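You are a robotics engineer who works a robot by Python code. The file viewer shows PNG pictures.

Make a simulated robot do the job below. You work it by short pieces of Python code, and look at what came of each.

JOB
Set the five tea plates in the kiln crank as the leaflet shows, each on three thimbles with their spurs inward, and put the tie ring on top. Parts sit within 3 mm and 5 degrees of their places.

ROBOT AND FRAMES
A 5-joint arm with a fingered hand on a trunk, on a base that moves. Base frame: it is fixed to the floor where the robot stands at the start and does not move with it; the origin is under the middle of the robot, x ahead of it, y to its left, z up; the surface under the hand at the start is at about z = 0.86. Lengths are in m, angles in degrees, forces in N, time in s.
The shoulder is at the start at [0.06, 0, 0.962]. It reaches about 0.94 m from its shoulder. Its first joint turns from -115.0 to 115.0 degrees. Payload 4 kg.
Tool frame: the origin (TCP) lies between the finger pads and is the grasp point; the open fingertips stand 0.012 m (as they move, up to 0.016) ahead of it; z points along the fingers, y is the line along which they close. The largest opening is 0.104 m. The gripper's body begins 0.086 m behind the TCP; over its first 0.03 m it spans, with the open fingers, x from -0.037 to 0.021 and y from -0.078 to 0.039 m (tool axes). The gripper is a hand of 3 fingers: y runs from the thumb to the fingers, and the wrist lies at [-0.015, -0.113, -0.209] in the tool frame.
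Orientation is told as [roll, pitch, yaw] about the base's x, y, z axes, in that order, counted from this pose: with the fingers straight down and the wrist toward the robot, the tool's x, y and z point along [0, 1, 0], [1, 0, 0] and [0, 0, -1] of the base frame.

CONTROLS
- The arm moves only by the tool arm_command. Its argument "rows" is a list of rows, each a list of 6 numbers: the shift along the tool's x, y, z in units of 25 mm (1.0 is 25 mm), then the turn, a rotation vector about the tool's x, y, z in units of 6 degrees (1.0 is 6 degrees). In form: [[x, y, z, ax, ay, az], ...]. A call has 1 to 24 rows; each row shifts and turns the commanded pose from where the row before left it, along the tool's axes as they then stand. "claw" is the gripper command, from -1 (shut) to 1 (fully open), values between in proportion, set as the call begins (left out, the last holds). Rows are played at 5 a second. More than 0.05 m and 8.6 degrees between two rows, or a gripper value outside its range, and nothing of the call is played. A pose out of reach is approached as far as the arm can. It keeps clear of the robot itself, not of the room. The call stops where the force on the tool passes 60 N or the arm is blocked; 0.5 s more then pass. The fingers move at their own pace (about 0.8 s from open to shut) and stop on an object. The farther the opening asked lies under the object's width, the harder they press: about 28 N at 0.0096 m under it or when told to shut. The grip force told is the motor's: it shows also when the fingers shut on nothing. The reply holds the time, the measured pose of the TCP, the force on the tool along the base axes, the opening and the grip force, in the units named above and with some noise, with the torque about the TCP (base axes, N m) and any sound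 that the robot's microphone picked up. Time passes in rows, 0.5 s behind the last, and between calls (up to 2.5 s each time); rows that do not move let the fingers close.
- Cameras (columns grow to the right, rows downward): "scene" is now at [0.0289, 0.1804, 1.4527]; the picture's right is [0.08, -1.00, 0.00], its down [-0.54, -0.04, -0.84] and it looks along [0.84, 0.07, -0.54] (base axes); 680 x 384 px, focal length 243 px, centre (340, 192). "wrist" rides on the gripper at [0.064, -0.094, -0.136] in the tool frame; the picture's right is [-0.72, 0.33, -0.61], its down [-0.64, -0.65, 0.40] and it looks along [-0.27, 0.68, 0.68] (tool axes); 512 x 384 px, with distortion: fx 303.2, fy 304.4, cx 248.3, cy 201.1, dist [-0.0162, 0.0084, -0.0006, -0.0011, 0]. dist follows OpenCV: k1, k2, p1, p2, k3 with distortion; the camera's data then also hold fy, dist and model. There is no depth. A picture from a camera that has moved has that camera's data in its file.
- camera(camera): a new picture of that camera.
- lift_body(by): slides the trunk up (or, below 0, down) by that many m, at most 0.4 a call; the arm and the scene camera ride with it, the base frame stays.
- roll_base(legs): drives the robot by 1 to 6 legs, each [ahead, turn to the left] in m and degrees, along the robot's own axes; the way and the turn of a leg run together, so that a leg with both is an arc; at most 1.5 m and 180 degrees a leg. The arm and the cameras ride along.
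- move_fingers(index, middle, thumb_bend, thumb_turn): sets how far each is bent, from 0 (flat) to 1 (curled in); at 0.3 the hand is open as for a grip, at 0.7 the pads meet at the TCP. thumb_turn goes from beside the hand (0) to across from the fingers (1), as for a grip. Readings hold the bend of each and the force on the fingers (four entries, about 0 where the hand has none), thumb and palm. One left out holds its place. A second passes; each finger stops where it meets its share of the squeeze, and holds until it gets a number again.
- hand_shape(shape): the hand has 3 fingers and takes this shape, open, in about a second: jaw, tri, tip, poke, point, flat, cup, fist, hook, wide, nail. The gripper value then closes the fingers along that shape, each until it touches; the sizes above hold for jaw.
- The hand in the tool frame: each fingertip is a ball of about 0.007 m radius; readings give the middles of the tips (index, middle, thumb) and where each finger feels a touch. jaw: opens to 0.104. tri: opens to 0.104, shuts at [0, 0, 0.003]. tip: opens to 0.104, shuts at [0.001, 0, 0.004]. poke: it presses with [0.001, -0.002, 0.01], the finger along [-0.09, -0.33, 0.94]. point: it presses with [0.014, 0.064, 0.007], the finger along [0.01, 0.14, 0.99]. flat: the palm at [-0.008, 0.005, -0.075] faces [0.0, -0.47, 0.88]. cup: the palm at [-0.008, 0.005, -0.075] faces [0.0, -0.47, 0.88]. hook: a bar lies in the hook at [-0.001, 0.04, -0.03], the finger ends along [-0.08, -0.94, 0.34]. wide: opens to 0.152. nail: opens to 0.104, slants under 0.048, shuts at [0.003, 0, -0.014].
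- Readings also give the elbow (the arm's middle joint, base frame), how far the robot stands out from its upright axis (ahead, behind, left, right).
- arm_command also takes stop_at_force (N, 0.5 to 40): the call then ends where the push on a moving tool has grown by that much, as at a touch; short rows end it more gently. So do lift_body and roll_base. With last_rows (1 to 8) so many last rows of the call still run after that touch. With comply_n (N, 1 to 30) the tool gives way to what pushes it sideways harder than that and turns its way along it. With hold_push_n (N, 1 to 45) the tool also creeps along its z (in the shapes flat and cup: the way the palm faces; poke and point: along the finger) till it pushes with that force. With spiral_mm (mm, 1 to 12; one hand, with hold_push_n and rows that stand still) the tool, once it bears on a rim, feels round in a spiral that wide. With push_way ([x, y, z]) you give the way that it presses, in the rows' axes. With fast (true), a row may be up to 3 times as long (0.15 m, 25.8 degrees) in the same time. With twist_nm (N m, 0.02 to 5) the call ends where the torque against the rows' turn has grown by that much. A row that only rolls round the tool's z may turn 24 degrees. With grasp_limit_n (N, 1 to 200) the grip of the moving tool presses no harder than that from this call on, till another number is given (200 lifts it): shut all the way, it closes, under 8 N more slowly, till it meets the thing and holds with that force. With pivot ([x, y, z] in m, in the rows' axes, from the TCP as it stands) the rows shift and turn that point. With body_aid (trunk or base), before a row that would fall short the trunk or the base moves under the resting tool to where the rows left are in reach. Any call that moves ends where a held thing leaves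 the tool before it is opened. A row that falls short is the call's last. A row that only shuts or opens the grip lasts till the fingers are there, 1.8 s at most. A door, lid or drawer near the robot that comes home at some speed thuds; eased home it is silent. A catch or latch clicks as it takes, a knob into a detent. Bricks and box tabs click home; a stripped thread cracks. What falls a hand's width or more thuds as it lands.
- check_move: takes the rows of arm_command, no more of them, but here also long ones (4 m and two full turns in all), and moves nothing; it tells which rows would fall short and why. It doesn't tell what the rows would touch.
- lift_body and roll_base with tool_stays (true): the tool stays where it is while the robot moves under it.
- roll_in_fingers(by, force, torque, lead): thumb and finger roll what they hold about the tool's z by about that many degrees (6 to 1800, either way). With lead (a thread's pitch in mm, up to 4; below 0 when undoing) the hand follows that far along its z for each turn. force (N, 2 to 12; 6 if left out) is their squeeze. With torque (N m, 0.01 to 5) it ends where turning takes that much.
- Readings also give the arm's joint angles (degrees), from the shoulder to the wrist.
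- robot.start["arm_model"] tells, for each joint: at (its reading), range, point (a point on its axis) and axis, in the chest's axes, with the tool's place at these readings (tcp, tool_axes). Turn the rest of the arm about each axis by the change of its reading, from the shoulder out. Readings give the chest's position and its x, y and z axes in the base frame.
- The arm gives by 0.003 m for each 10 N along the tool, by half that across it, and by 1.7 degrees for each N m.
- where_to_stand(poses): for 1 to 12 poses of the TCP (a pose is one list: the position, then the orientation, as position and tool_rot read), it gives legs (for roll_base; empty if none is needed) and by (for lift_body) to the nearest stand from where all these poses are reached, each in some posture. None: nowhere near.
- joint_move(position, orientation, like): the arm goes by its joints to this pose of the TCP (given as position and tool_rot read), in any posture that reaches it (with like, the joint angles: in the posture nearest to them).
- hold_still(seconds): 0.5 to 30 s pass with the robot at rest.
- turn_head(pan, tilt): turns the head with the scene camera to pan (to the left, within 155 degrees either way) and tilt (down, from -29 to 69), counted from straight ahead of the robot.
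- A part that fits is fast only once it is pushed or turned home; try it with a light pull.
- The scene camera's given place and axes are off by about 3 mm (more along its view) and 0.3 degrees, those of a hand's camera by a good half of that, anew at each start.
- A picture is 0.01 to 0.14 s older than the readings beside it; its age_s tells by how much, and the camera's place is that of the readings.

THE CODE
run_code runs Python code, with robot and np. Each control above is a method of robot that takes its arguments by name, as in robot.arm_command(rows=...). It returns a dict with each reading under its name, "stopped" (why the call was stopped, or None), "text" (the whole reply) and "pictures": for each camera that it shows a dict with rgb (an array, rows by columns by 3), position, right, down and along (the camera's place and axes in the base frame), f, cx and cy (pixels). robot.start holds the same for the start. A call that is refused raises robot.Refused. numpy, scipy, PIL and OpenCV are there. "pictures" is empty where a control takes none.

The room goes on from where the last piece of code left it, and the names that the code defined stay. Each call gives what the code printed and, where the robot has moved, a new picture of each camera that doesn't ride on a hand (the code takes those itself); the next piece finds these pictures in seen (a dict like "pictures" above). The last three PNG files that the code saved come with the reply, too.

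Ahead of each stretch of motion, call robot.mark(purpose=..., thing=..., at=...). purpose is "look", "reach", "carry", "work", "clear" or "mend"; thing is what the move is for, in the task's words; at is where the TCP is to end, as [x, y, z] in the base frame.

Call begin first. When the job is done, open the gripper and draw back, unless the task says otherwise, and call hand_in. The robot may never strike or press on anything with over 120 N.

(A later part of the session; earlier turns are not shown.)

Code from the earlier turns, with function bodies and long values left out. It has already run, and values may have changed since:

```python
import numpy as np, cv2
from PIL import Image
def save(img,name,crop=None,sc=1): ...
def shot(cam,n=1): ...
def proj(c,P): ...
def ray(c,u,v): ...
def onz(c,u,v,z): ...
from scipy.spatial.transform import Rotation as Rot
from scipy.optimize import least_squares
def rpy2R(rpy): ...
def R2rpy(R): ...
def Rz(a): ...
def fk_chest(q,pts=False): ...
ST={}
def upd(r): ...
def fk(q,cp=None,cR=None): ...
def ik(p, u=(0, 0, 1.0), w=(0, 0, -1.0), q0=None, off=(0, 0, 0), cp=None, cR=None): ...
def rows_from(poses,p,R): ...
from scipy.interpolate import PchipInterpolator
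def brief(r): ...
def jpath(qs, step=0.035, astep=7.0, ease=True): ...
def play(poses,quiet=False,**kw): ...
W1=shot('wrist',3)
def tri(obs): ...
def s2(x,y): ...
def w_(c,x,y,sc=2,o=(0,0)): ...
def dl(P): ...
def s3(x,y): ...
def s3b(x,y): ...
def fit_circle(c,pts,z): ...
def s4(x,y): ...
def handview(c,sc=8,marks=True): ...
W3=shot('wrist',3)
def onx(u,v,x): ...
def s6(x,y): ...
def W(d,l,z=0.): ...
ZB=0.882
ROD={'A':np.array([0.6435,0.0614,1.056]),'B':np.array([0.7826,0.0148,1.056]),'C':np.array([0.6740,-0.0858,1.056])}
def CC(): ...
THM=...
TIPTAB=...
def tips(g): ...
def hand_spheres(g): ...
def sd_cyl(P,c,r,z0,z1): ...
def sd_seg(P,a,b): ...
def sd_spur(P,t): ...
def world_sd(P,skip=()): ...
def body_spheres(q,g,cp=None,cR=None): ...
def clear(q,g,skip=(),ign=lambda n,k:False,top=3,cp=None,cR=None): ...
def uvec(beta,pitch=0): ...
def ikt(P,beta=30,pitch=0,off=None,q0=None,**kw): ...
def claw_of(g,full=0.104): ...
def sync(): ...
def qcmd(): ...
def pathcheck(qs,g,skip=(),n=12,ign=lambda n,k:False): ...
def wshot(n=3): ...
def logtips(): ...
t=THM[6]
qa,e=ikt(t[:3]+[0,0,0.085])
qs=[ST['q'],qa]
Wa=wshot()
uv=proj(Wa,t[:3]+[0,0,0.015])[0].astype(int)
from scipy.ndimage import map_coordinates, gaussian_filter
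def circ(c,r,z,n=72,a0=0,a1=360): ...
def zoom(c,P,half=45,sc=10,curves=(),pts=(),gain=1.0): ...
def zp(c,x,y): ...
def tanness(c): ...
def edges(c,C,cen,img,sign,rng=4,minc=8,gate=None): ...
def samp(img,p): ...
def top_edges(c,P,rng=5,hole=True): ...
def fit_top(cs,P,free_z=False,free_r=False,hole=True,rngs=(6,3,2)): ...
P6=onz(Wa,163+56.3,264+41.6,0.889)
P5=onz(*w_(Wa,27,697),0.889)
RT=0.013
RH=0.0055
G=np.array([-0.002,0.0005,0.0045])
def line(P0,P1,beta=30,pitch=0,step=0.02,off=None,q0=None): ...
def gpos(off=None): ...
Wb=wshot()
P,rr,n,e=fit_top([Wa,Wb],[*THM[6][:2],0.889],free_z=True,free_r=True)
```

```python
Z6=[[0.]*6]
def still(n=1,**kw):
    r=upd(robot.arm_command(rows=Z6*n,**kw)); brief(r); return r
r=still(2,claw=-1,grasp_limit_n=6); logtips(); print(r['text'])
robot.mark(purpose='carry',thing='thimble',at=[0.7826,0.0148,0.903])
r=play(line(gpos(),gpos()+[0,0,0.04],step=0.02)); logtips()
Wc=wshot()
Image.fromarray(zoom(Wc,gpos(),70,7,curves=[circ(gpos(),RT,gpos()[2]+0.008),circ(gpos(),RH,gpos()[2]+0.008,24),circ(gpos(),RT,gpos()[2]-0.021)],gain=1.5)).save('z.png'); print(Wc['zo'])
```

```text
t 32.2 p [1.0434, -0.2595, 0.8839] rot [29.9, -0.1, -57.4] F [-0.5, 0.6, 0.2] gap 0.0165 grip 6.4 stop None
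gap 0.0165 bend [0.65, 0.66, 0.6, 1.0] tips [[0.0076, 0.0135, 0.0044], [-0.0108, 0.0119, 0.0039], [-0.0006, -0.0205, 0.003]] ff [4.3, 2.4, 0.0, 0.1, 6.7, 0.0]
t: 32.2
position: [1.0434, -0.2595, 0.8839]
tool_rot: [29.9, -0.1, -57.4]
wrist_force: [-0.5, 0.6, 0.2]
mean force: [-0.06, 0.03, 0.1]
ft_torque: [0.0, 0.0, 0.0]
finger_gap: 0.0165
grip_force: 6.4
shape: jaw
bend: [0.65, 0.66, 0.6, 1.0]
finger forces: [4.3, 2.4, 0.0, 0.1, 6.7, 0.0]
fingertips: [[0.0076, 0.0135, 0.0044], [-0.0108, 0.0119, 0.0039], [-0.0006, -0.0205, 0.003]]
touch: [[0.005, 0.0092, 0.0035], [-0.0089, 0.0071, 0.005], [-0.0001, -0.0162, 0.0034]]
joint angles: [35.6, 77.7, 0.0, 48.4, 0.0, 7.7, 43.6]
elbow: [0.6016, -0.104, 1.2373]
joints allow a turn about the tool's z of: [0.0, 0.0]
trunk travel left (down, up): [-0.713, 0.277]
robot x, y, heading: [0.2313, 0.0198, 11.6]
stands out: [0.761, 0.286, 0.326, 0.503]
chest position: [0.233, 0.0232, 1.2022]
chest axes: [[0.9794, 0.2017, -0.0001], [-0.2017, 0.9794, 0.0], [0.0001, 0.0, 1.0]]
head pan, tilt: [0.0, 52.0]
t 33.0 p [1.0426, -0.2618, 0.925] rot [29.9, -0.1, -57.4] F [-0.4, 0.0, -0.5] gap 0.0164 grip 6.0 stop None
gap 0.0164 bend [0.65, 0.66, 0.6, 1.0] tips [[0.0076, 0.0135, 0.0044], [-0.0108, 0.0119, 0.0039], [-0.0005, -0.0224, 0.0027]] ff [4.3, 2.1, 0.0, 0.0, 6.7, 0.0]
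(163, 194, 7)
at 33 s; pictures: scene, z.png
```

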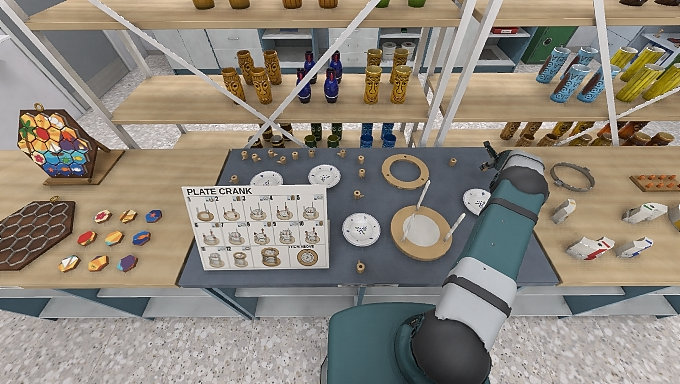

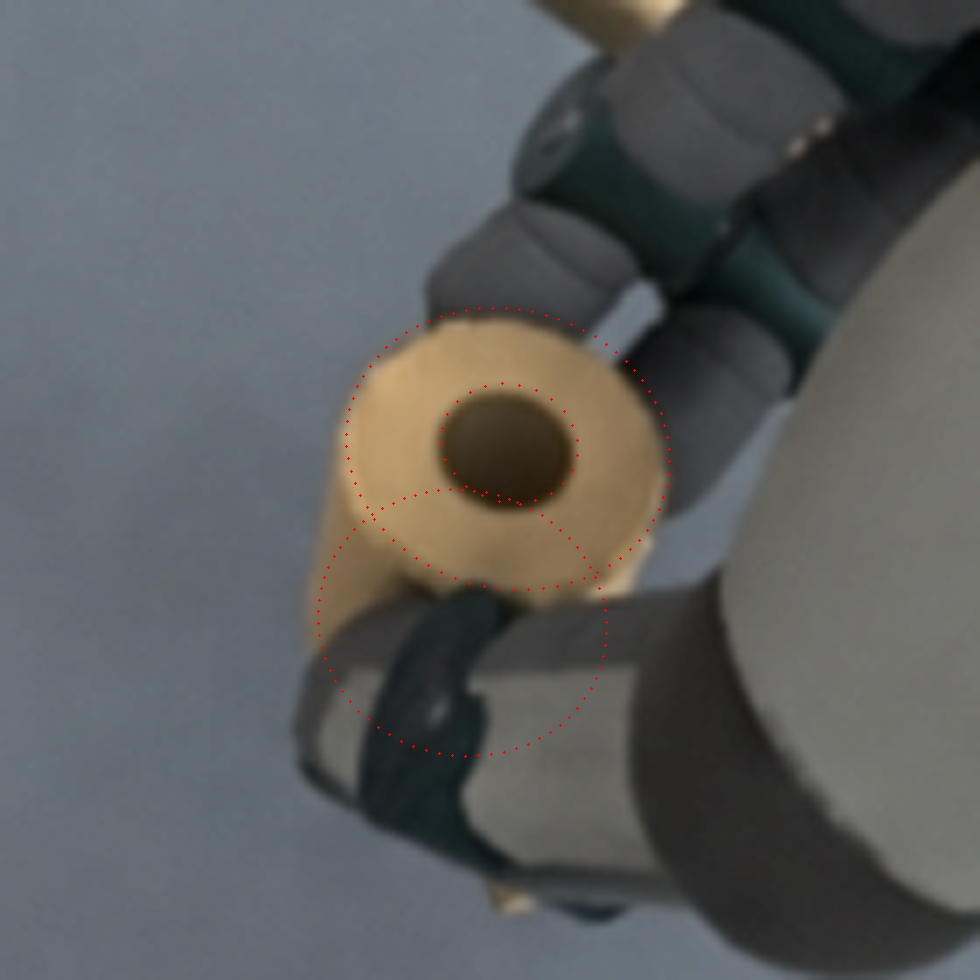

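```python
for c in (Wa,Wb,Wc):
    p,R=c['tool']; print((R.T@(c['position']-p)).round(4),(R.T@c['right']).round(4),(R.T@c['along']).round(4),'meas-cmd',((p-c['cmd'][0])*1000).round(1),np.degrees(Rot.from_matrix(c['cmd'][1].T@R).as_rotvec()).round(2))
pp=[robot.camera(camera='wrist')['pictures']['wrist'] for i in range(4)]
print([x['position'] for x in pp],[x['along'] for x in pp])
M=np.mean([c['tool'][1].T@np.array([c['right'],c['down'],c['along']]).T for c in (Wa,Wb,Wc)],0); CAMR=Rot.from_matrix(M).as_matrix()
CAMP=np.mean([c['tool'][1].T@(c['position']-c['tool'][0]) for c in (Wa,Wb,Wc)],0); print(CAMP,CAMR.T)
def camat(c,p,R):
    d=dict(c); d['position']=p+R@CAMP; M=R@CAMR; d['right'],d['down'],d['along']=M.T; return d
def intool(c): return camat(c,np.zeros(3),np.eye(3))
def basis(u):
    a=np.cross([0,1.,0],u); a/=np.linalg.norm(a); return a,np.cross(u,a)
def circ3(P,u,r,n=72):
    a,b=basis(u); t=np.linspace(0,2*np.pi,n,endpoint=False); return P+r*(np.cos(t)[:,None]*a+np.sin(t)[:,None]*b)
def sil(c,P,u,r,s0,s1,n=14):
    o=c['position']; v=P-o; v=v-(v@u)*u; D=np.linalg.norm(v); v/=D; w=np.cross(u,v); sa=r/D; ca=np.sqrt(1-sa*sa)
    return [P+r*(sg*w*ca-v*sa)+np.linspace(s0,s1,n)[:,None]*u for sg in (1,-1)]
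def fit_hand(c,beta=30,P=None,prior=3.0,rngs=(6,3,2)):
    ct=intool(c); L=c['rgb'][...,0].astype(float); T=tanness(c); u0=uvec(beta); x=np.r_[(G-0.009*u0) if P is None else P,beta,0]
    for rng in rngs:
        P=x[:3];u=uvec(x[3],x[4])
        Eo=edges(ct,circ3(P,u,RT),P,L,-1,rng,5,lambda e,d:samp(T,e-2.5*d)>0.15 and samp(T,e+3*d)<0.1)
        Eh=edges(ct,circ3(P,u,RH,40),P,L,1,min(rng,4),5,lambda e,d:samp(T,e+2.5*d)>0.15)
        Es=np.vstack([edges(ct,S,P+0.015*u,L,-1,rng,3,lambda e,d:samp(T,e-2.5*d)>0.12 and samp(T,e+3*d)<0.05) for S in sil(ct,P,u,RT,0.003,0.027)])
        D=[np.array([ray(ct,*e) for e in E]).reshape(-1,3) for E in (Eo,Eh,Es)]; o=ct['position']
        def f(x):
            P=x[:3];u=uvec(x[3],x[4]); res=[]
            for d,r_ in zip(D[:2],(RT,RH)):
                X=o+d*(((P-o)@u)/(d@u))[:,None]; res.append((np.linalg.norm(X-P,axis=1)-r_)*1000)
            n=np.cross(D[2],u); n/=np.linalg.norm(n,axis=1)[:,None]; res.append((np.abs(n@(P-o))-RT)*1000)
            return np.r_[np.concatenate(res),(x[3]-beta)/prior*0.15,x[4]/prior*0.15]
        s=least_squares(f,x,loss='cauchy',f_scale=0.2,x_scale=[1e-3]*3+[1,1]); x=s.x
    return x,[len(d) for d in D],np.median(np.abs(s.fun))
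for c in (Wb,Wc):
    x,n,e=fit_hand(c); u=uvec(30); a,b=basis(u); print(x.round(4),n,e,'x\',y,up',((x[:3]-G)@a*1000).round(1),((x[:3]-G)@b*1000).round(1),(-(x[:3]-G)@u*1000).round(1))
u=uvec(x[3],x[4]); ct=intool(Wc)
Image.fromarray(zoom(ct,G,70,7,curves=[circ3(x[:3],u,RT),circ3(x[:3],u,RH,24),circ3(x[:3]+0.029*u,u,RT)],gain=1.5)).save('z.png')
```

```text
[ 0.0646 -0.0933 -0.1364] [-0.7185  0.3256 -0.6146] [-0.27    0.6836  0.6779] meas-cmd [-0.5 -0.7  0.5] [-0.07 -0.1  -0.08]
[ 0.064  -0.0958 -0.136 ] [-0.7204  0.326  -0.6121] [-0.2685  0.6828  0.6796] meas-cmd [ 0.4 -2.6 -2.2] [-0.07 -0.2  -0.09]
[ 0.0643 -0.0947 -0.1338] [-0.72    0.3258 -0.6128] [-0.2676  0.6843  0.6783] meas-cmd [-0.9 -2.8 -0.9] [-0.07 -0.1  -0.08]
[array([ 0.9822, -0.1877,  1.0729]), array([ 0.9822, -0.1877,  1.0729]), array([ 0.9822, -0.1877,  1.0729]), array([ 0.9822, -0.1877,  1.0729])] [array([ 0.4588, -0.5204, -0.7202]), array([ 0.4588, -0.5204, -0.7202]), array([ 0.4588, -0.5204, -0.7202]), array([ 0.4588, -0.5204, -0.7202])]
[ 0.06429498 -0.09457604 -0.13543475] [[-0.71963541  0.32582836 -0.61315638]
 [-0.64025538 -0.65310605  0.40438292]
 [-0.26869671  0.68358494  0.6786116 ]]
[ 4.40000e-03 -2.20000e-03 -5.00000e-03  3.03683e+01  3.65510e+00] [49, 40, 28] 0.09230365903052043 x',y,up 0.8 -2.7 11.4
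[ 4.50000e-03 -2.80000e-03 -4.20000e-03  2.90638e+01  3.80450e+00] [58, 40, 20] 0.10645476881617974 x',y,up 1.2 -3.3 10.8
at 33 s; pictures: z.png
```

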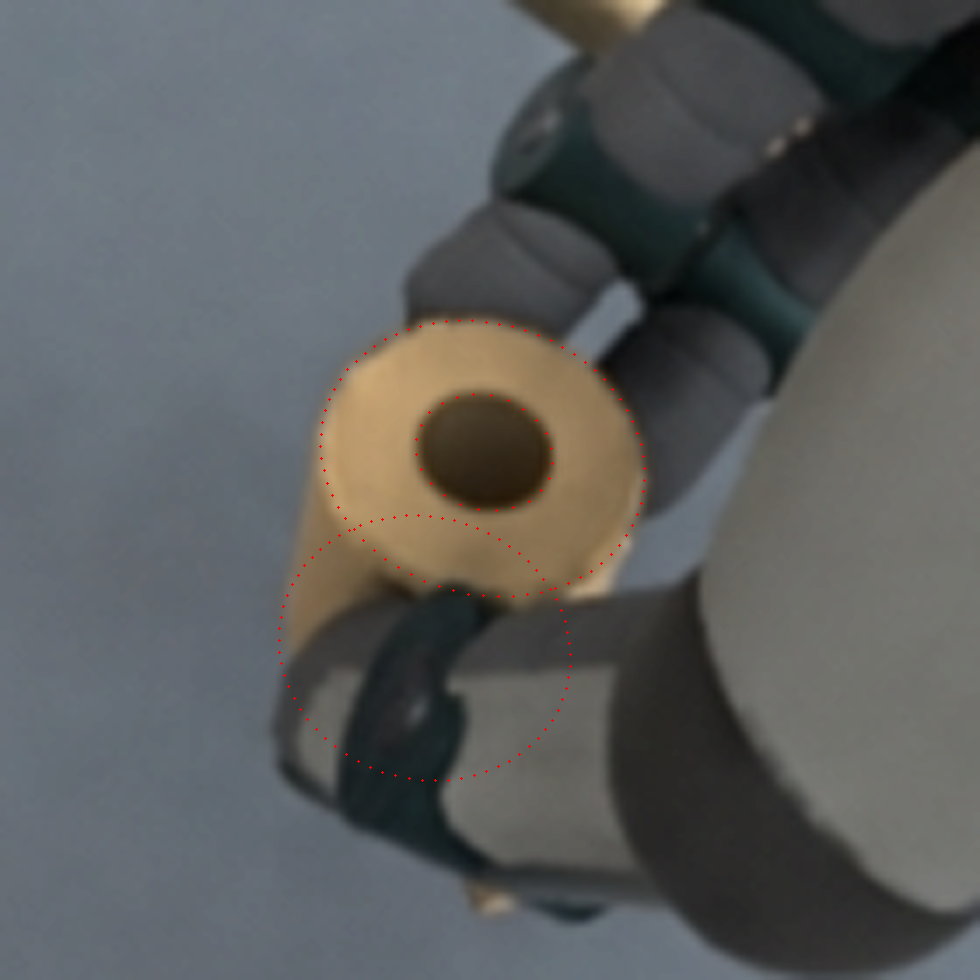

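```python
HT=0.029; ZT=0.861
held=THM.pop(6)
HB=np.array([0.0045,-0.0028,-0.0042])+HT*uvec(29); BETA=29.3
def hframe(R,beta):
    a,b=basis(uvec(beta)); return R@a,R@b
B=ROD['B']
qB,e=ikt(B+[0,0,0.014],BETA,0,HB); xB,yB=hframe(fk(qB)[1],BETA); print(xB,yB)
q1,e1_=ikt([0.93,-0.17,1.06],BETA,0,HB); q2,e2_=ikt(B-0.045*xB+[0,0,0.035],BETA,0,HB)
qs=[qcmd(),q1,q2]; print(pathcheck(qs,0.026))
r=play(jpath(qs)); Wd=wshot()
Image.fromarray(zoom(Wd,B,60,8,pts=[B],gain=1.2)).save('z.png'); print(Wd['zo']); save(Wd['rgb'],'w.png',None,2)
```

```text
[6.40719740e-01 7.67774846e-01 3.24338378e-16] [ 7.67774846e-01 -6.40719740e-01  3.50080861e-16]
[(48.6, 'table', 'm0'), (61.8, 'rodB', 't0'), (85.7, 'pl1', 't1'), (96.1, 'th5', 't0')]
t 36.2 p [0.7525, -0.0237, 1.1147] rot [29.3, 0.1, -44.8] F [0.4, 0.4, 0.2] gap 0.0164 grip 6.2 stop None
(99, 224, 8)
at 36 s; pictures: scene, z.png, w.png
```

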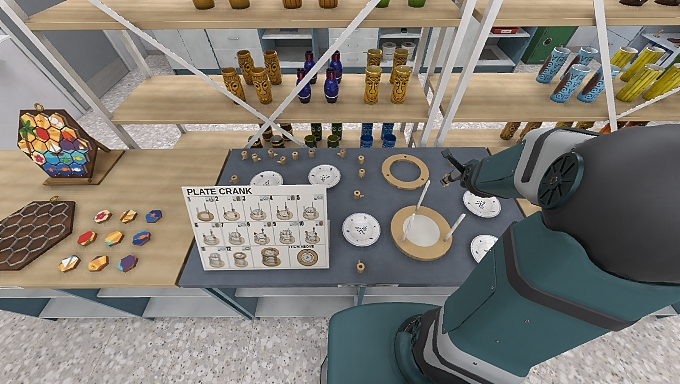

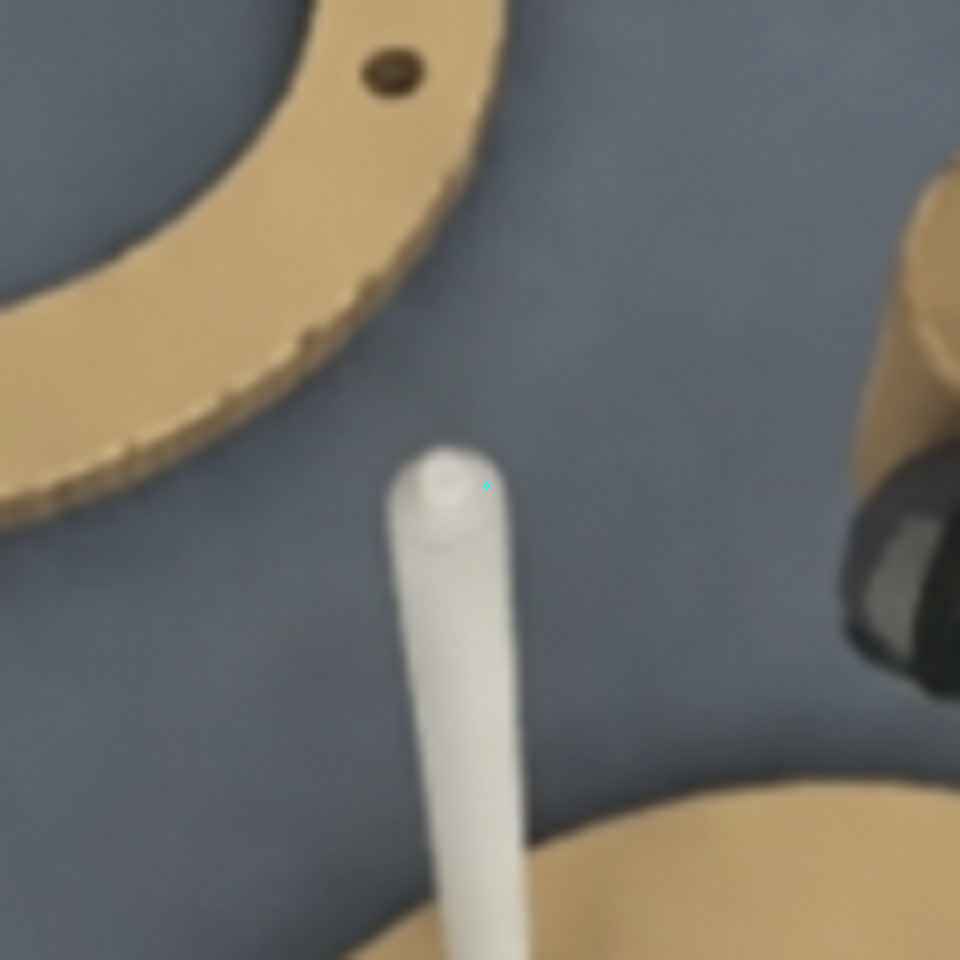

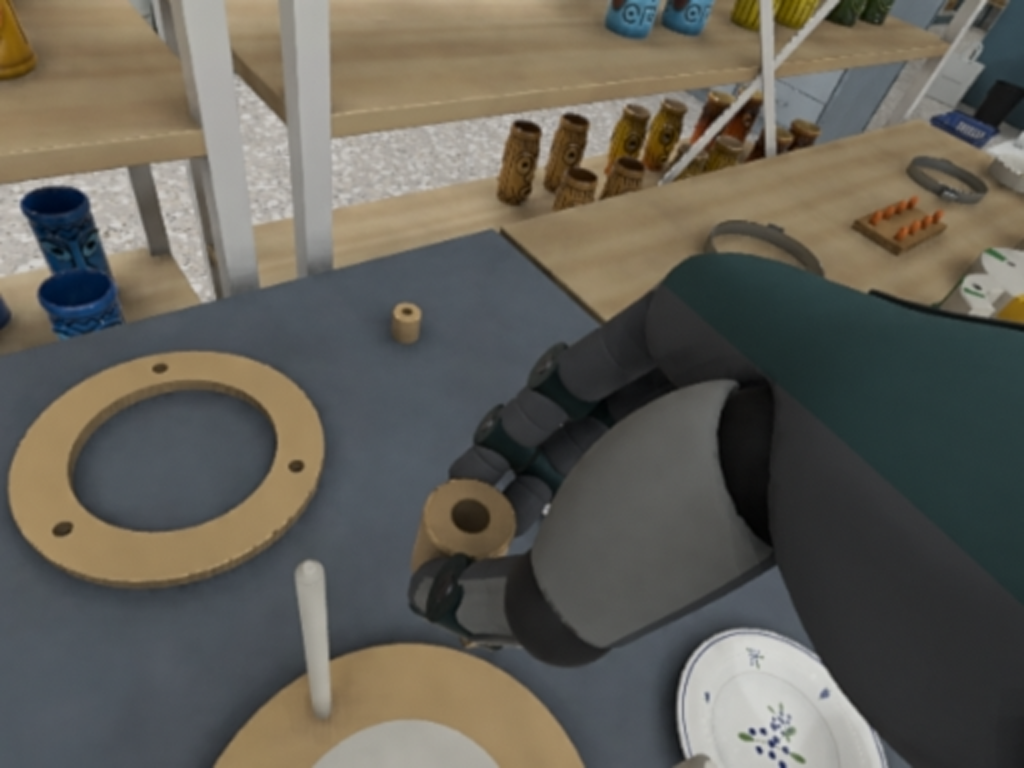

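```python
tipd=zp(Wd,447,478)
a=zoom(W1,ROD['B'],20,20,gain=1.1); z1=W1['zo']; b=zoom(W1,ROD['A'],20,20,gain=1.1); z2=W1['zo']
c_=zoom(Wd,[*B[:2],ZB],20,20,gain=1.3); z3=Wd['zo']; d_=zoom(W1,[*B[:2],ZB],20,20,gain=1.2); z4=W1['zo']
Image.fromarray(np.vstack([np.hstack([a,b]),np.hstack([c_,d_])])).save('z.png'); print(z1,z2,z3,z4)
for z in (1.052,1.056,1.06): print(onz(*tipd,z).round(4))
print(tri([tipd,w_(W1,461,166)]))
for n,a in [('h1',[w_(Wd,62,528),w_(W1,302,119)]),('h2',[w_(Wd,160,368),w_(W1,411,117)]),('h3',[w_(Wd,296,465),w_(W1,429,224),w_(W3,14,390)]),('t5',[w_(Wd,407,310),w_(Wa,27,697),w_(W3,208,318)])]:
    P,e=tri(a); print(n,P.round(4),e)
```

```text
(211, 65, 20) (125, 101, 20) (144, 335, 20) (150, 136, 20)
[0.7866 0.0176 1.052 ]
[0.7845 0.0179 1.056 ]
[0.7825 0.0182 1.06  ]
(array([0.78409939, 0.01832907, 1.05685541]), [[-0.6, 0.2], [0.2, 0.2]])
h1 [0.9583 0.1436 0.8717] [[-0.4, 0.0], [0.1, 0.2]]
h2 [1.0911 0.0724 0.8721] [[-0.5, 0.0], [0.2, 0.2]]
h3 [ 0.9607 -0.0068  0.8747] [[-0.7, 0.4], [0.1, -0.2], [0.7, 0.2]]
t5 [ 1.0904 -0.1409  0.8937] [[-0.0, 0.3], [-3.7, -1.2], [0.4, 0.6]]
at 36 s; pictures: z.png
```

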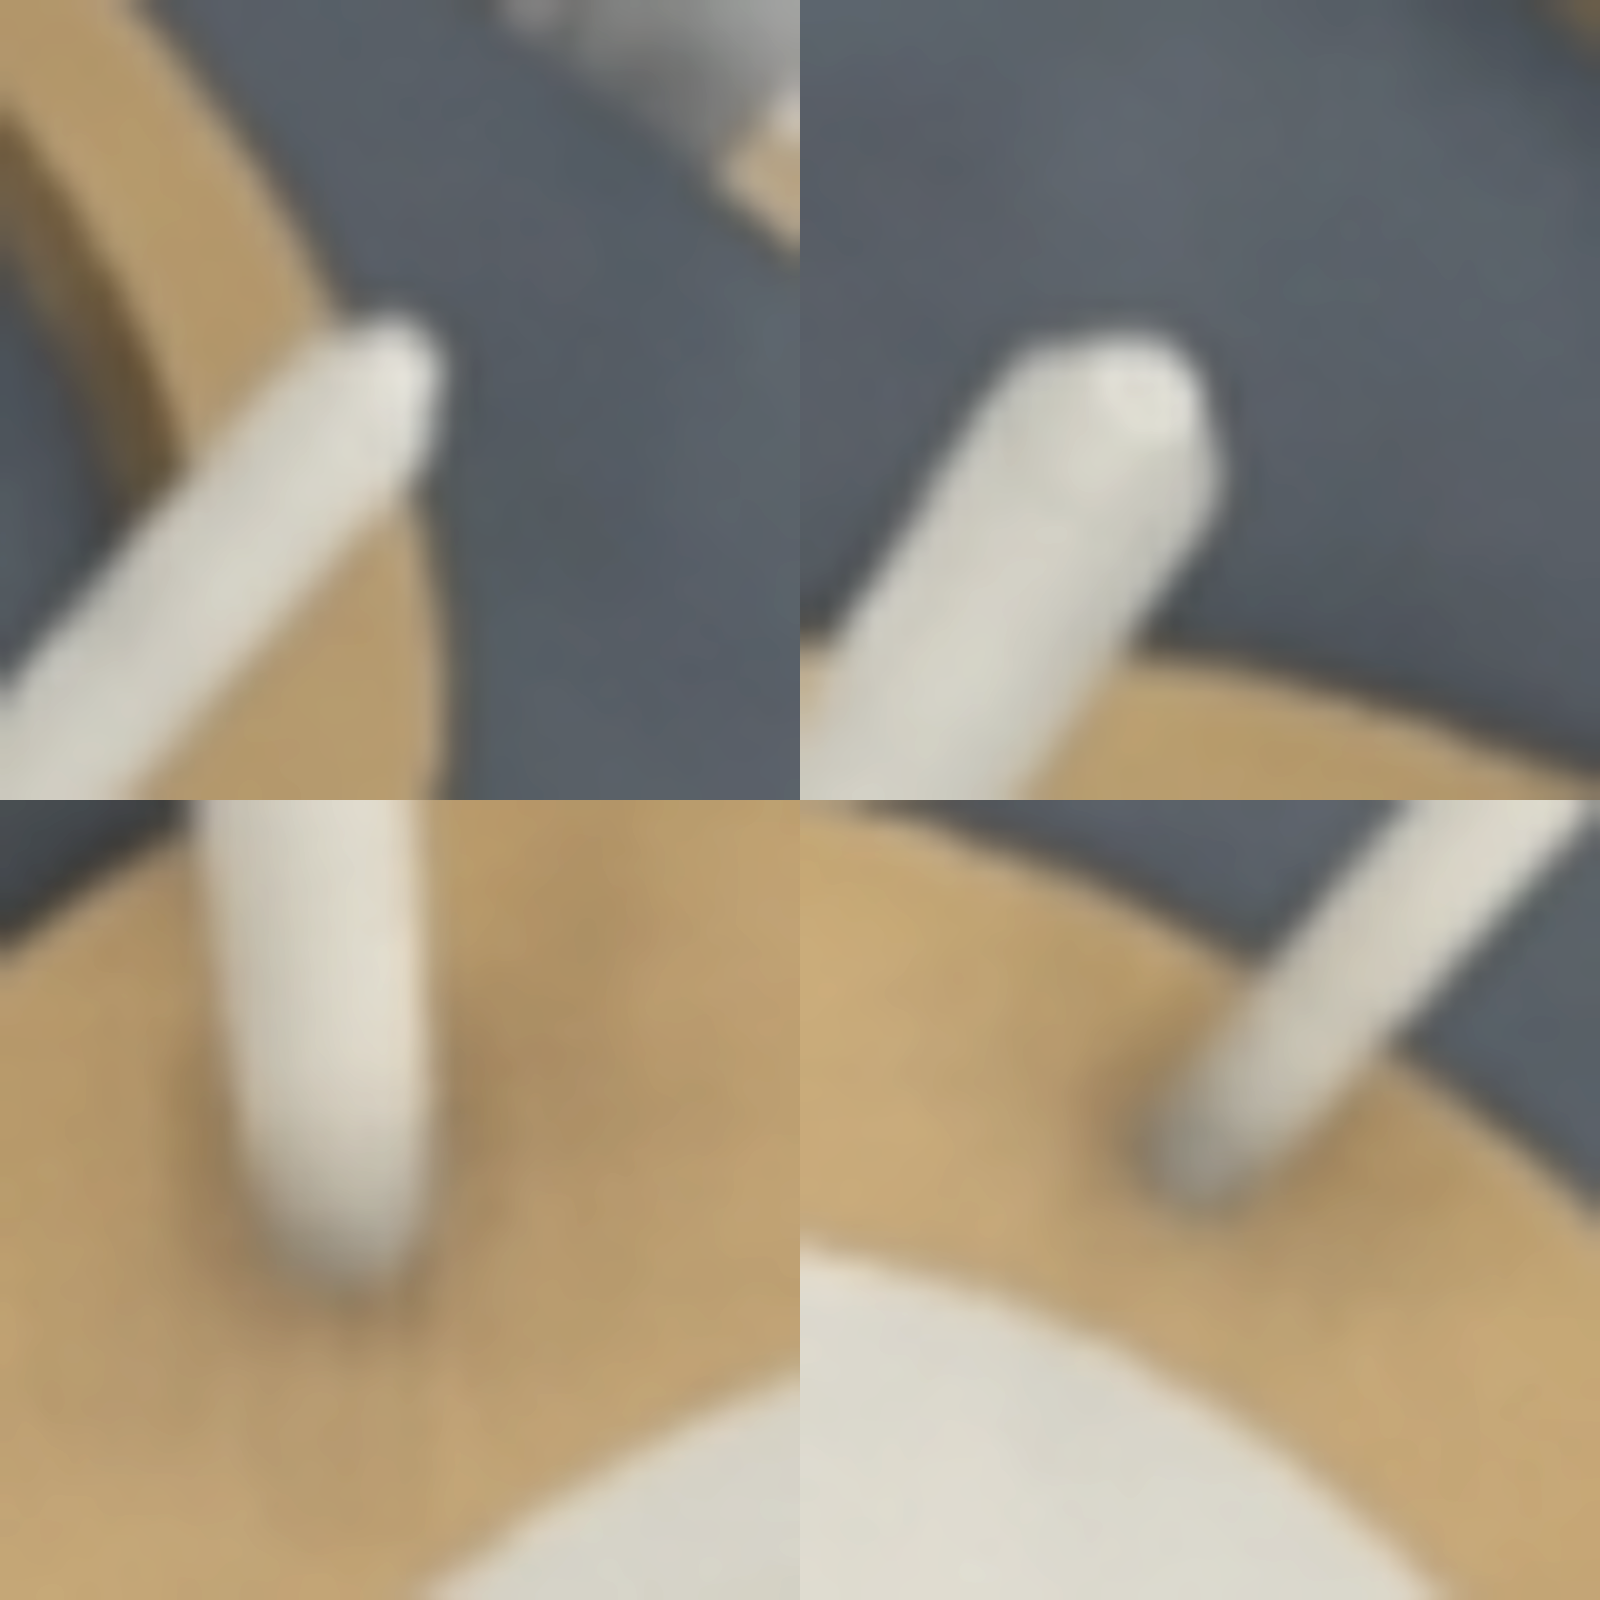

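```python
print(tri([tipd,(W1,230.1,82.4)]),tri([(Wd,160.4,355.25),(W1,169.5,153.25)]))
def camcmd(c): return camat(c,*c['cmd'])
print('cmd-based',onz(camcmd(Wd),*tipd[1:],1.057).round(4),'cam-cmd',((Wd['position']-camcmd(Wd)['position'])*1000).round(1))
Bn=(onz(camcmd(Wd),*tipd[1:],1.057)+onz(*tipd,1.057))/2; print(Bn); ROD['B']=Bn
x,n,e=fit_hand(Wd); print(x.round(4),n)
qa,_=ikt(Bn+[0,0,0.014]-0.008*xB,BETA,0,HB); qb,_=ikt(Bn+[0,0,0.006],BETA,0,HB)
r=play([fk(ikt(Bn+[0,0,0.025]-0.025*xB,BETA,0,HB)[0]),fk(qa),fk(qb)])
We=wshot()
r=play(line(Bn+[0,0,0.006],Bn+[0,0,-0.032],BETA,step=0.005,off=HB),stop_at_force=3); logtips(); print(r['text'].split('\n')[:6])
Wf=wshot()
Image.fromarray(np.hstack([zoom(We,Bn,70,5,curves=[circ(Bn,0.005,1.0,12),circ(Bn,0.005,0.97,12)],pts=[Bn],gain=1.4),zoom(Wf,Bn,70,5,curves=[circ(Bn,0.005,1.0,12),circ(Bn,0.005,0.97,12)],pts=[Bn],gain=1.4)])).save('z.png')
```

```text
(array([0.78392764, 0.01855121, 1.05718893]), [[-0.8, 0.3], [0.4, 0.3]]) (array([0.78277612, 0.01916965, 0.88758218]), [[0.0, 0.0], [-0.0, -0.0]])
cmd-based [0.7855 0.0189 1.057 ] cam-cmd [-1.5 -1.   1.5]
[0.78477264 0.01841487 1.057     ]
[ 4.50000e-03 -2.50000e-03 -4.20000e-03  2.74397e+01  4.47660e+00] [59, 40, 18]
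t 37.3 p [0.785, 0.0133, 1.0873] rot [29.3, 0.0, -39.6] F [-0.2, -0.5, 0.3] gap 0.0164 grip 6.2 stop None
t 39.3 p [0.7864, 0.0155, 1.0488] rot [29.3, 0.0, -39.6] F [-1.3, -0.9, -0.4] gap 0.0159 grip 5.9 stop None
gap 0.0159 bend [0.65, 0.66, 0.61, 1.0] tips [[0.0061, 0.0138, 0.004], [-0.0108, 0.0119, 0.0039], [0.0, -0.0213, 0.0029]] ff [4.4, 3.1, 0.0, 0.0, 7.2, 0.0]
['t: 39.3', 'position: [0.7864, 0.0155, 1.0488]', 'tool_rot: [29.3, 0.0, -39.6]', 'wrist_force: [-1.3, -0.9, -0.4]', 'ft_torque: [-0.01, 0.03, -0.03]', 'finger_gap: 0.0159']
at 39 s; pictures: scene, z.png
```

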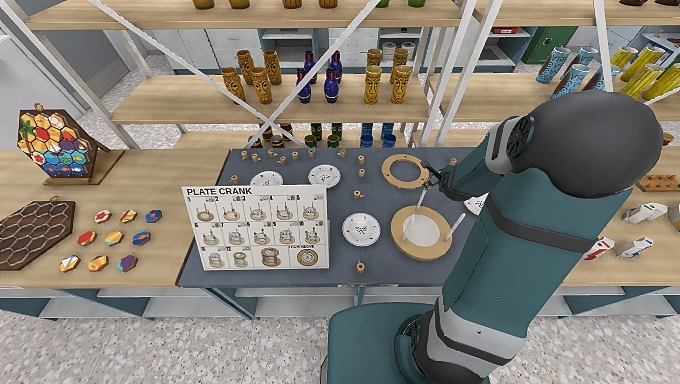

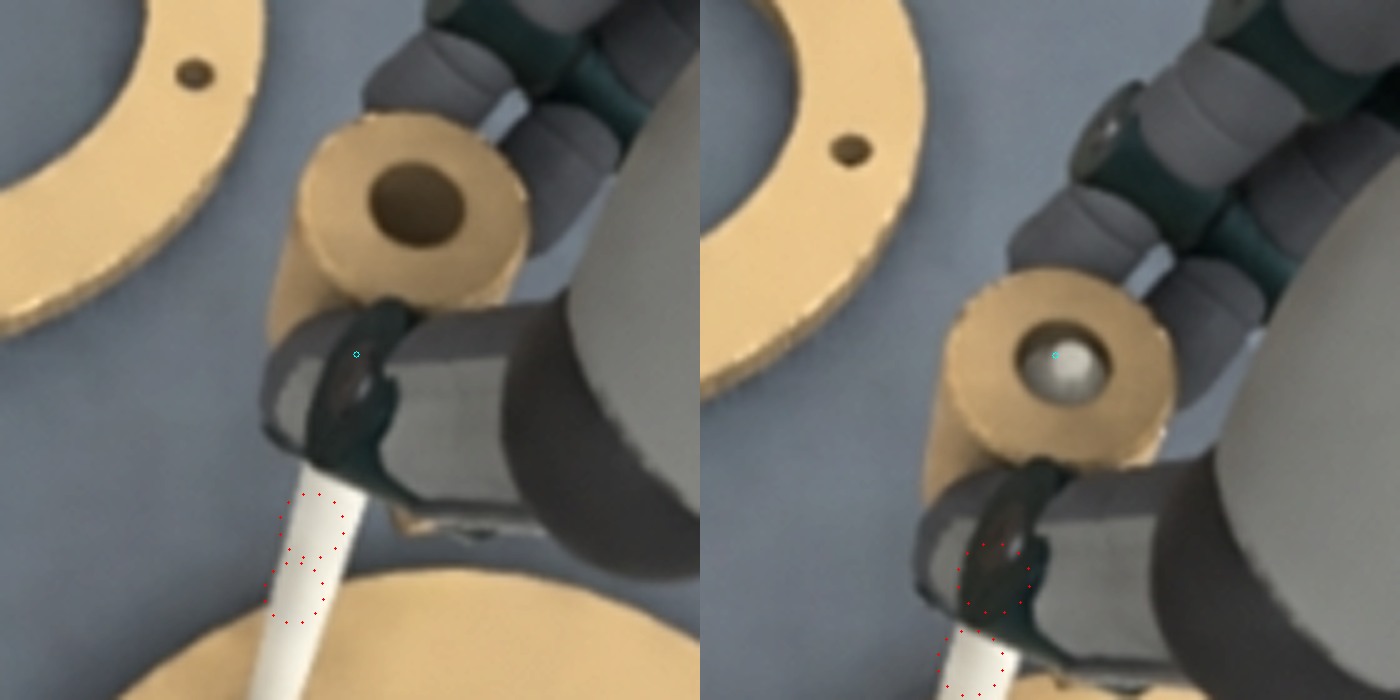

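```python
print('cam-cmd',((Wf['position']-camcmd(Wf)['position'])*1000).round(1),((We['position']-camcmd(We)['position'])*1000).round(1))
Bn=Bn-0.0015*xB; ROD['B']=Bn; ZB=0.885
q0_,_=ikt([*Bn[:2],0.885],BETA,0,HB); print(clear(q0_,0.02,top=5))
ps=line([*Bn[:2],1.025],[*Bn[:2],0.893],BETA,step=0.012,off=HB)+line([*Bn[:2],0.893],[*Bn[:2],0.881],BETA,step=0.002,off=HB)
r=play(ps,stop_at_force=3); logtips(); print(r['text'].split('\n')[:7]); print('bottom',(ST['p']+ST['R']@HB).round(4))
Wg=wshot(); save(Wg['rgb'],'w.png',None,2)
```

```text
cam-cmd [ 0.2 -0.8  1. ] [ 0.  -2.2 -0.6]
[(2.4, 'rodB', 't0'), (7.0, 'base', 'm0'), (11.9, 'rodA', 'wrist'), (27.5, 'rodC', 'roll'), (31.0, 'table', 'm0')]
t 42.2 p [0.7841, 0.014, 0.9974] rot [29.2, 0.0, -39.6] F [0.8, 1.6, -0.5] gap 0.0163 grip 5.8 stop stopped in row 5: the force on the tool changed by as much as was asked; the commanded pose now lies on the row's line, as far along as the tool got
gap 0.0163 bend [0.65, 0.66, 0.6, 1.0] tips [[0.0061, 0.0138, 0.004], [-0.0108, 0.0119, 0.0039], [0.0007, -0.0217, 0.003]] ff [4.3, 2.2, 0.0, 0.1, 7.2, 0.1]
['t: 42.2', 'position: [0.7841, 0.014, 0.9974]', 'tool_rot: [29.2, 0.0, -39.6]', 'wrist_force: [0.8, 1.6, -0.5]', 'ft_torque: [-0.02, -0.01, -0.01]', 'finger_gap: 0.0163', 'grip_force: 5.8']
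bottom [0.7832 0.0173 0.9743]
at 42 s; pictures: scene, w.png
```

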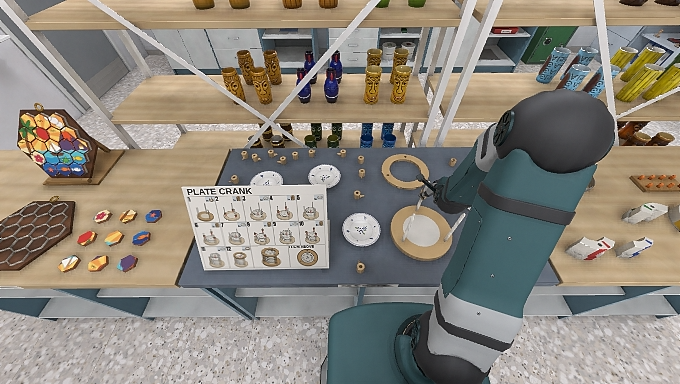

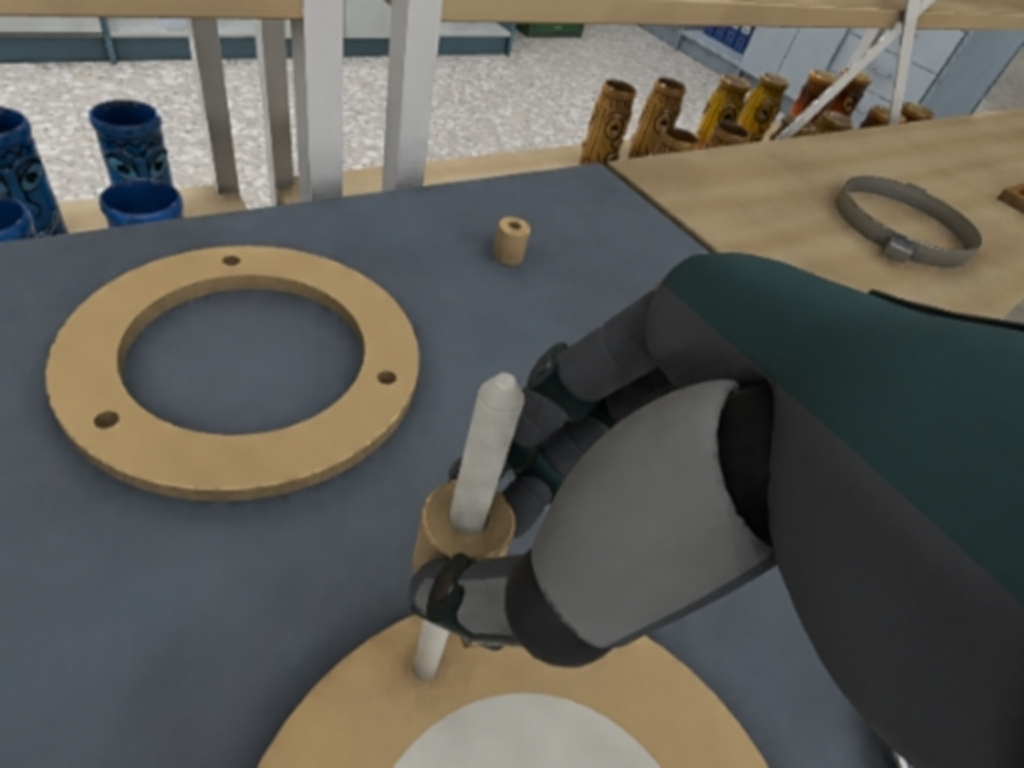

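```python
import re
from scipy.spatial.transform import Slerp
def cmd_on(prev,nxt,p):
    ab=nxt[0]-prev[0]; s=float(np.clip((p-prev[0])@ab/(ab@ab+1e-12),0,1))
    return (prev[0]+s*ab, Slerp([0,1],Rot.from_matrix([prev[1],nxt[1]]))(s).as_matrix())
ST['cmd']=cmd_on(ps[3],ps[4],ST['p']); print(gpos(HB))
def play(poses,quiet=False,**kw):
    r=None
    for i in range(0,len(poses),24):
        ch=poses[i:i+24]; c0=ST['cmd']
        r=upd(robot.arm_command(rows=rows_from(ch,*c0),**kw))
        if r['stopped']:
            m=re.search(r'row (\d+)',r['stopped'])
            if m and "on the row's line" in r['stopped']:
                k=int(m.group(1)); al=[c0]+list(ch); ST['cmd']=cmd_on(al[k-1],al[k],ST['p'])
            else: sync()
            break
        ST['cmd']=ch[-1]
    if not quiet: brief(r)
    return r
Bn=Bn+0.0007*xB; ROD['B']=Bn; z0=gpos(HB)[2]
ps=line([*Bn[:2],z0],[*Bn[:2],0.893],BETA,step=0.012,off=HB)+line([*Bn[:2],0.893],[*Bn[:2],0.881],BETA,step=0.002,off=HB)
r=play(ps,stop_at_force=4); logtips(); print('bottom',(ST['p']+ST['R']@HB).round(4),gpos(HB).round(4))
Wg=wshot(); save(Wg['rgb'],'w.png',None,2)
```

```text
[0.78381156 0.01726321 0.97426531]
t 47.4 p [0.785, 0.0138, 0.9062] rot [29.3, -0.1, -39.6] F [0.6, -0.1, 1.8] gap 0.0163 grip 5.9 stop stopped in row 13: the force on the tool changed by as much as was asked; the commanded pose now lies on the row's line, as far along as the tool got
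gap 0.0163 bend [0.65, 0.66, 0.61, 1.0] tips [[0.0061, 0.0138, 0.004], [-0.0108, 0.0119, 0.0039], [-0.0001, -0.0205, 0.0028]] ff [4.7, 3.0, 0.2, 0.0, 7.2, 0.1]
bottom [0.7842 0.0171 0.8831] [0.7843 0.0178 0.883 ]
at 47 s; pictures: scene, w.png
```

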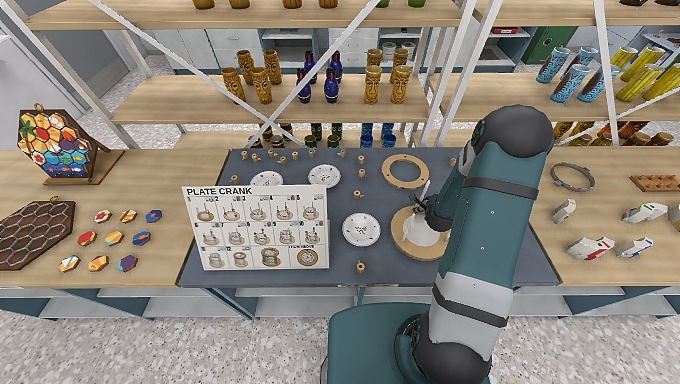

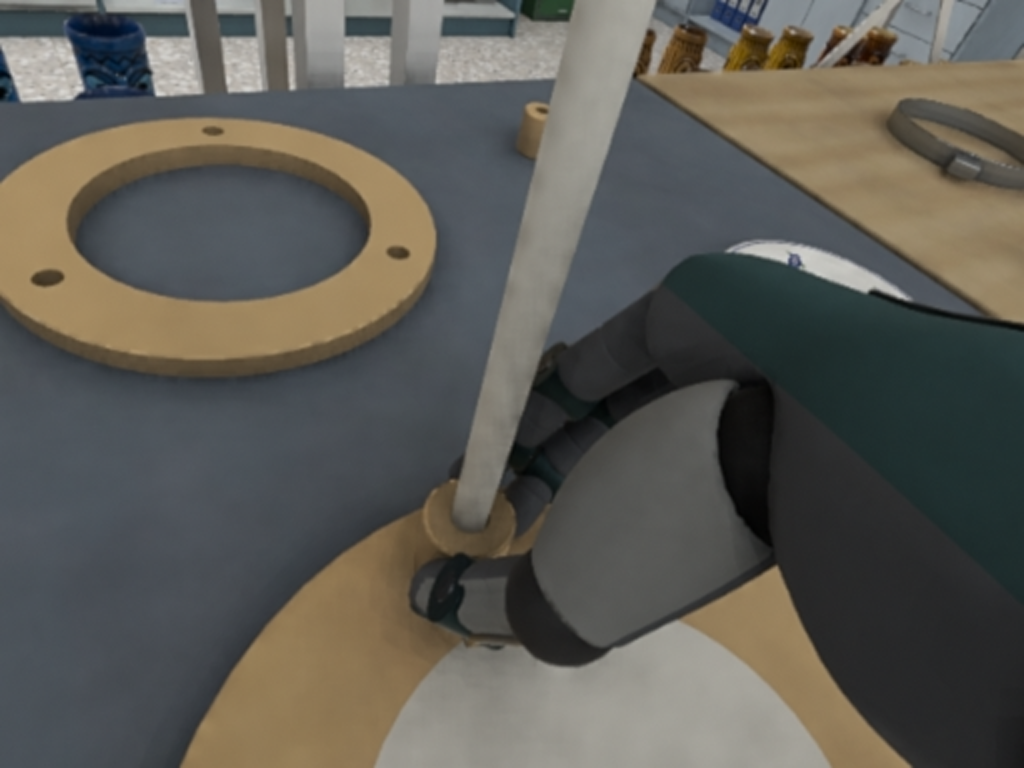

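```python
ZB=0.8835
SP=dict(L=0.034,w0=0.004,w1=0.002,b0=0.0,t0=0.011,b1=0.004,t1=0.008)
def spur_pts(t,sp=None):
    sp=SP if sp is None else sp; a=np.radians(t[3]); d=np.array([np.cos(a),np.sin(a),0]); n=np.array([-d[1],d[0],0]); z=np.array([0,0,1.])
    return np.array([t[:3]+d*r+n*w*s+z*h for r,w,hs in ((0.012,sp['w0'],(sp['b0'],sp['t0'])),(sp['L'],sp['w1'],(sp['b1'],sp['t1']))) for s in (1,-1) for h in hs])
from scipy.spatial import ConvexHull
def poly_sd(X,uv):
    h=ConvexHull(uv); return (X@h.equations[:,:2].T+h.equations[:,2]).max(1)
def sil_model(c,t,X,sp=None,H=None,Rr=None,blur=0.9):
    H=HT if H is None else H; Rr=RT if Rr is None else Rr
    body=proj(c,np.r_[circ(t,Rr,t[2],32),circ(t,Rr,t[2]+H,32)])
    sd=np.minimum(poly_sd(X,body),poly_sd(X,proj(c,spur_pts(t,sp))))
    return 1/(1+np.exp(np.clip(sd/(blur*0.6),-30,30)))
def roi(c,t,m=8):
    uv=proj(c,np.r_[circ(t,0.037,t[2]+0.005,16),circ(t,RT,t[2]+HT,16)]); x0,y0=np.maximum(uv.min(0)-m,0).astype(int); x1,y1=np.minimum(uv.max(0)+m,[c['rgb'].shape[1],c['rgb'].shape[0]]).astype(int)
    yy,xx=np.mgrid[y0:y1,x0:x1]; return np.c_[xx.ravel(),yy.ravel()].astype(float),(slice(y0,y1),slice(x0,x1))
def tanmask(c):
    I=c['rgb'].astype(float); v=(I[...,0]-I[...,2])/(I[...,0]+I[...,2]+10); return np.clip((v+0.09)/0.3,0,1)
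items=[(W1,np.r_[onz(*w_(W1,82,62),ZT+HT)[:2],ZT,-78]),(Wa,np.r_[1.091,-0.1412,ZT,0]),(W3,np.r_[onz(*w_(W3,302,387),ZT+HT)[:2],ZT,162]),(W1,np.r_[onz(*w_(W1,187,13),ZT+HT)[:2],ZT,195])]
dat=[]
for c,t in items:
    X,sl=roi(c,t); dat.append((X,tanmask(c)[sl].ravel()))
keys=list(SP)
def f(x):
    sp=dict(zip(keys,x[:7])); res=[(x[:7]-np.array([SP[k] for k in keys]))*100]
    for i,(c,t) in enumerate(items):
        tt=np.r_[x[9+3*i:11+3*i],ZT,x[11+3*i]]; res.append(sil_model(c,tt,dat[i][0],sp,x[7],x[8])-dat[i][1])
    return np.concatenate(res)
x0=np.r_[[SP[k] for k in keys],HT,RT,np.concatenate([t[[0,1,3]] for c,t in items])]
s=least_squares(f,x0,x_scale=np.r_[[1e-3]*9,[1e-3,1e-3,2]*4],loss='soft_l1',f_scale=0.2,diff_step=None)
print(dict(zip(keys,s.x[:7].round(4))),s.x[7:9].round(4),s.x[9:].reshape(-1,3).round(4))
sp=dict(zip(keys,s.x[:7])); ims=[]
for i,(c,t) in enumerate(items):
    tt=np.r_[s.x[9+3*i:11+3*i],ZT,s.x[11+3*i]]; h=50 if c is Wa else 25
    ims.append(zoom(c,tt[:3]+[0,0,0.015],h,300//h,curves=[circ(tt,RT,ZT+s.x[7],24),circ(tt,RT,ZT,24)],pts=[spur_pts(tt,sp)],gain=1.3))
Image.fromarray(np.vstack([np.hstack(ims[:2]),np.hstack(ims[2:])])).save('z.png')
```

```text
{'L': np.float64(0.0322), 'w0': np.float64(0.0044), 'w1': np.float64(-0.0), 'b0': np.float64(0.0007), 't0': np.float64(0.0148), 'b1': np.float64(0.0064), 't1': np.float64(0.0079)} [0.029  0.0134] [[ 8.185000e-01  2.589000e-01 -7.572350e+01]
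 [ 1.090600e+00 -1.416000e-01  2.529000e-01]
 [ 1.046900e+00 -2.550000e-01  1.602668e+02]
 [ 9.442000e-01  2.582000e-01  1.938490e+02]]
at 47 s; pictures: z.png
```

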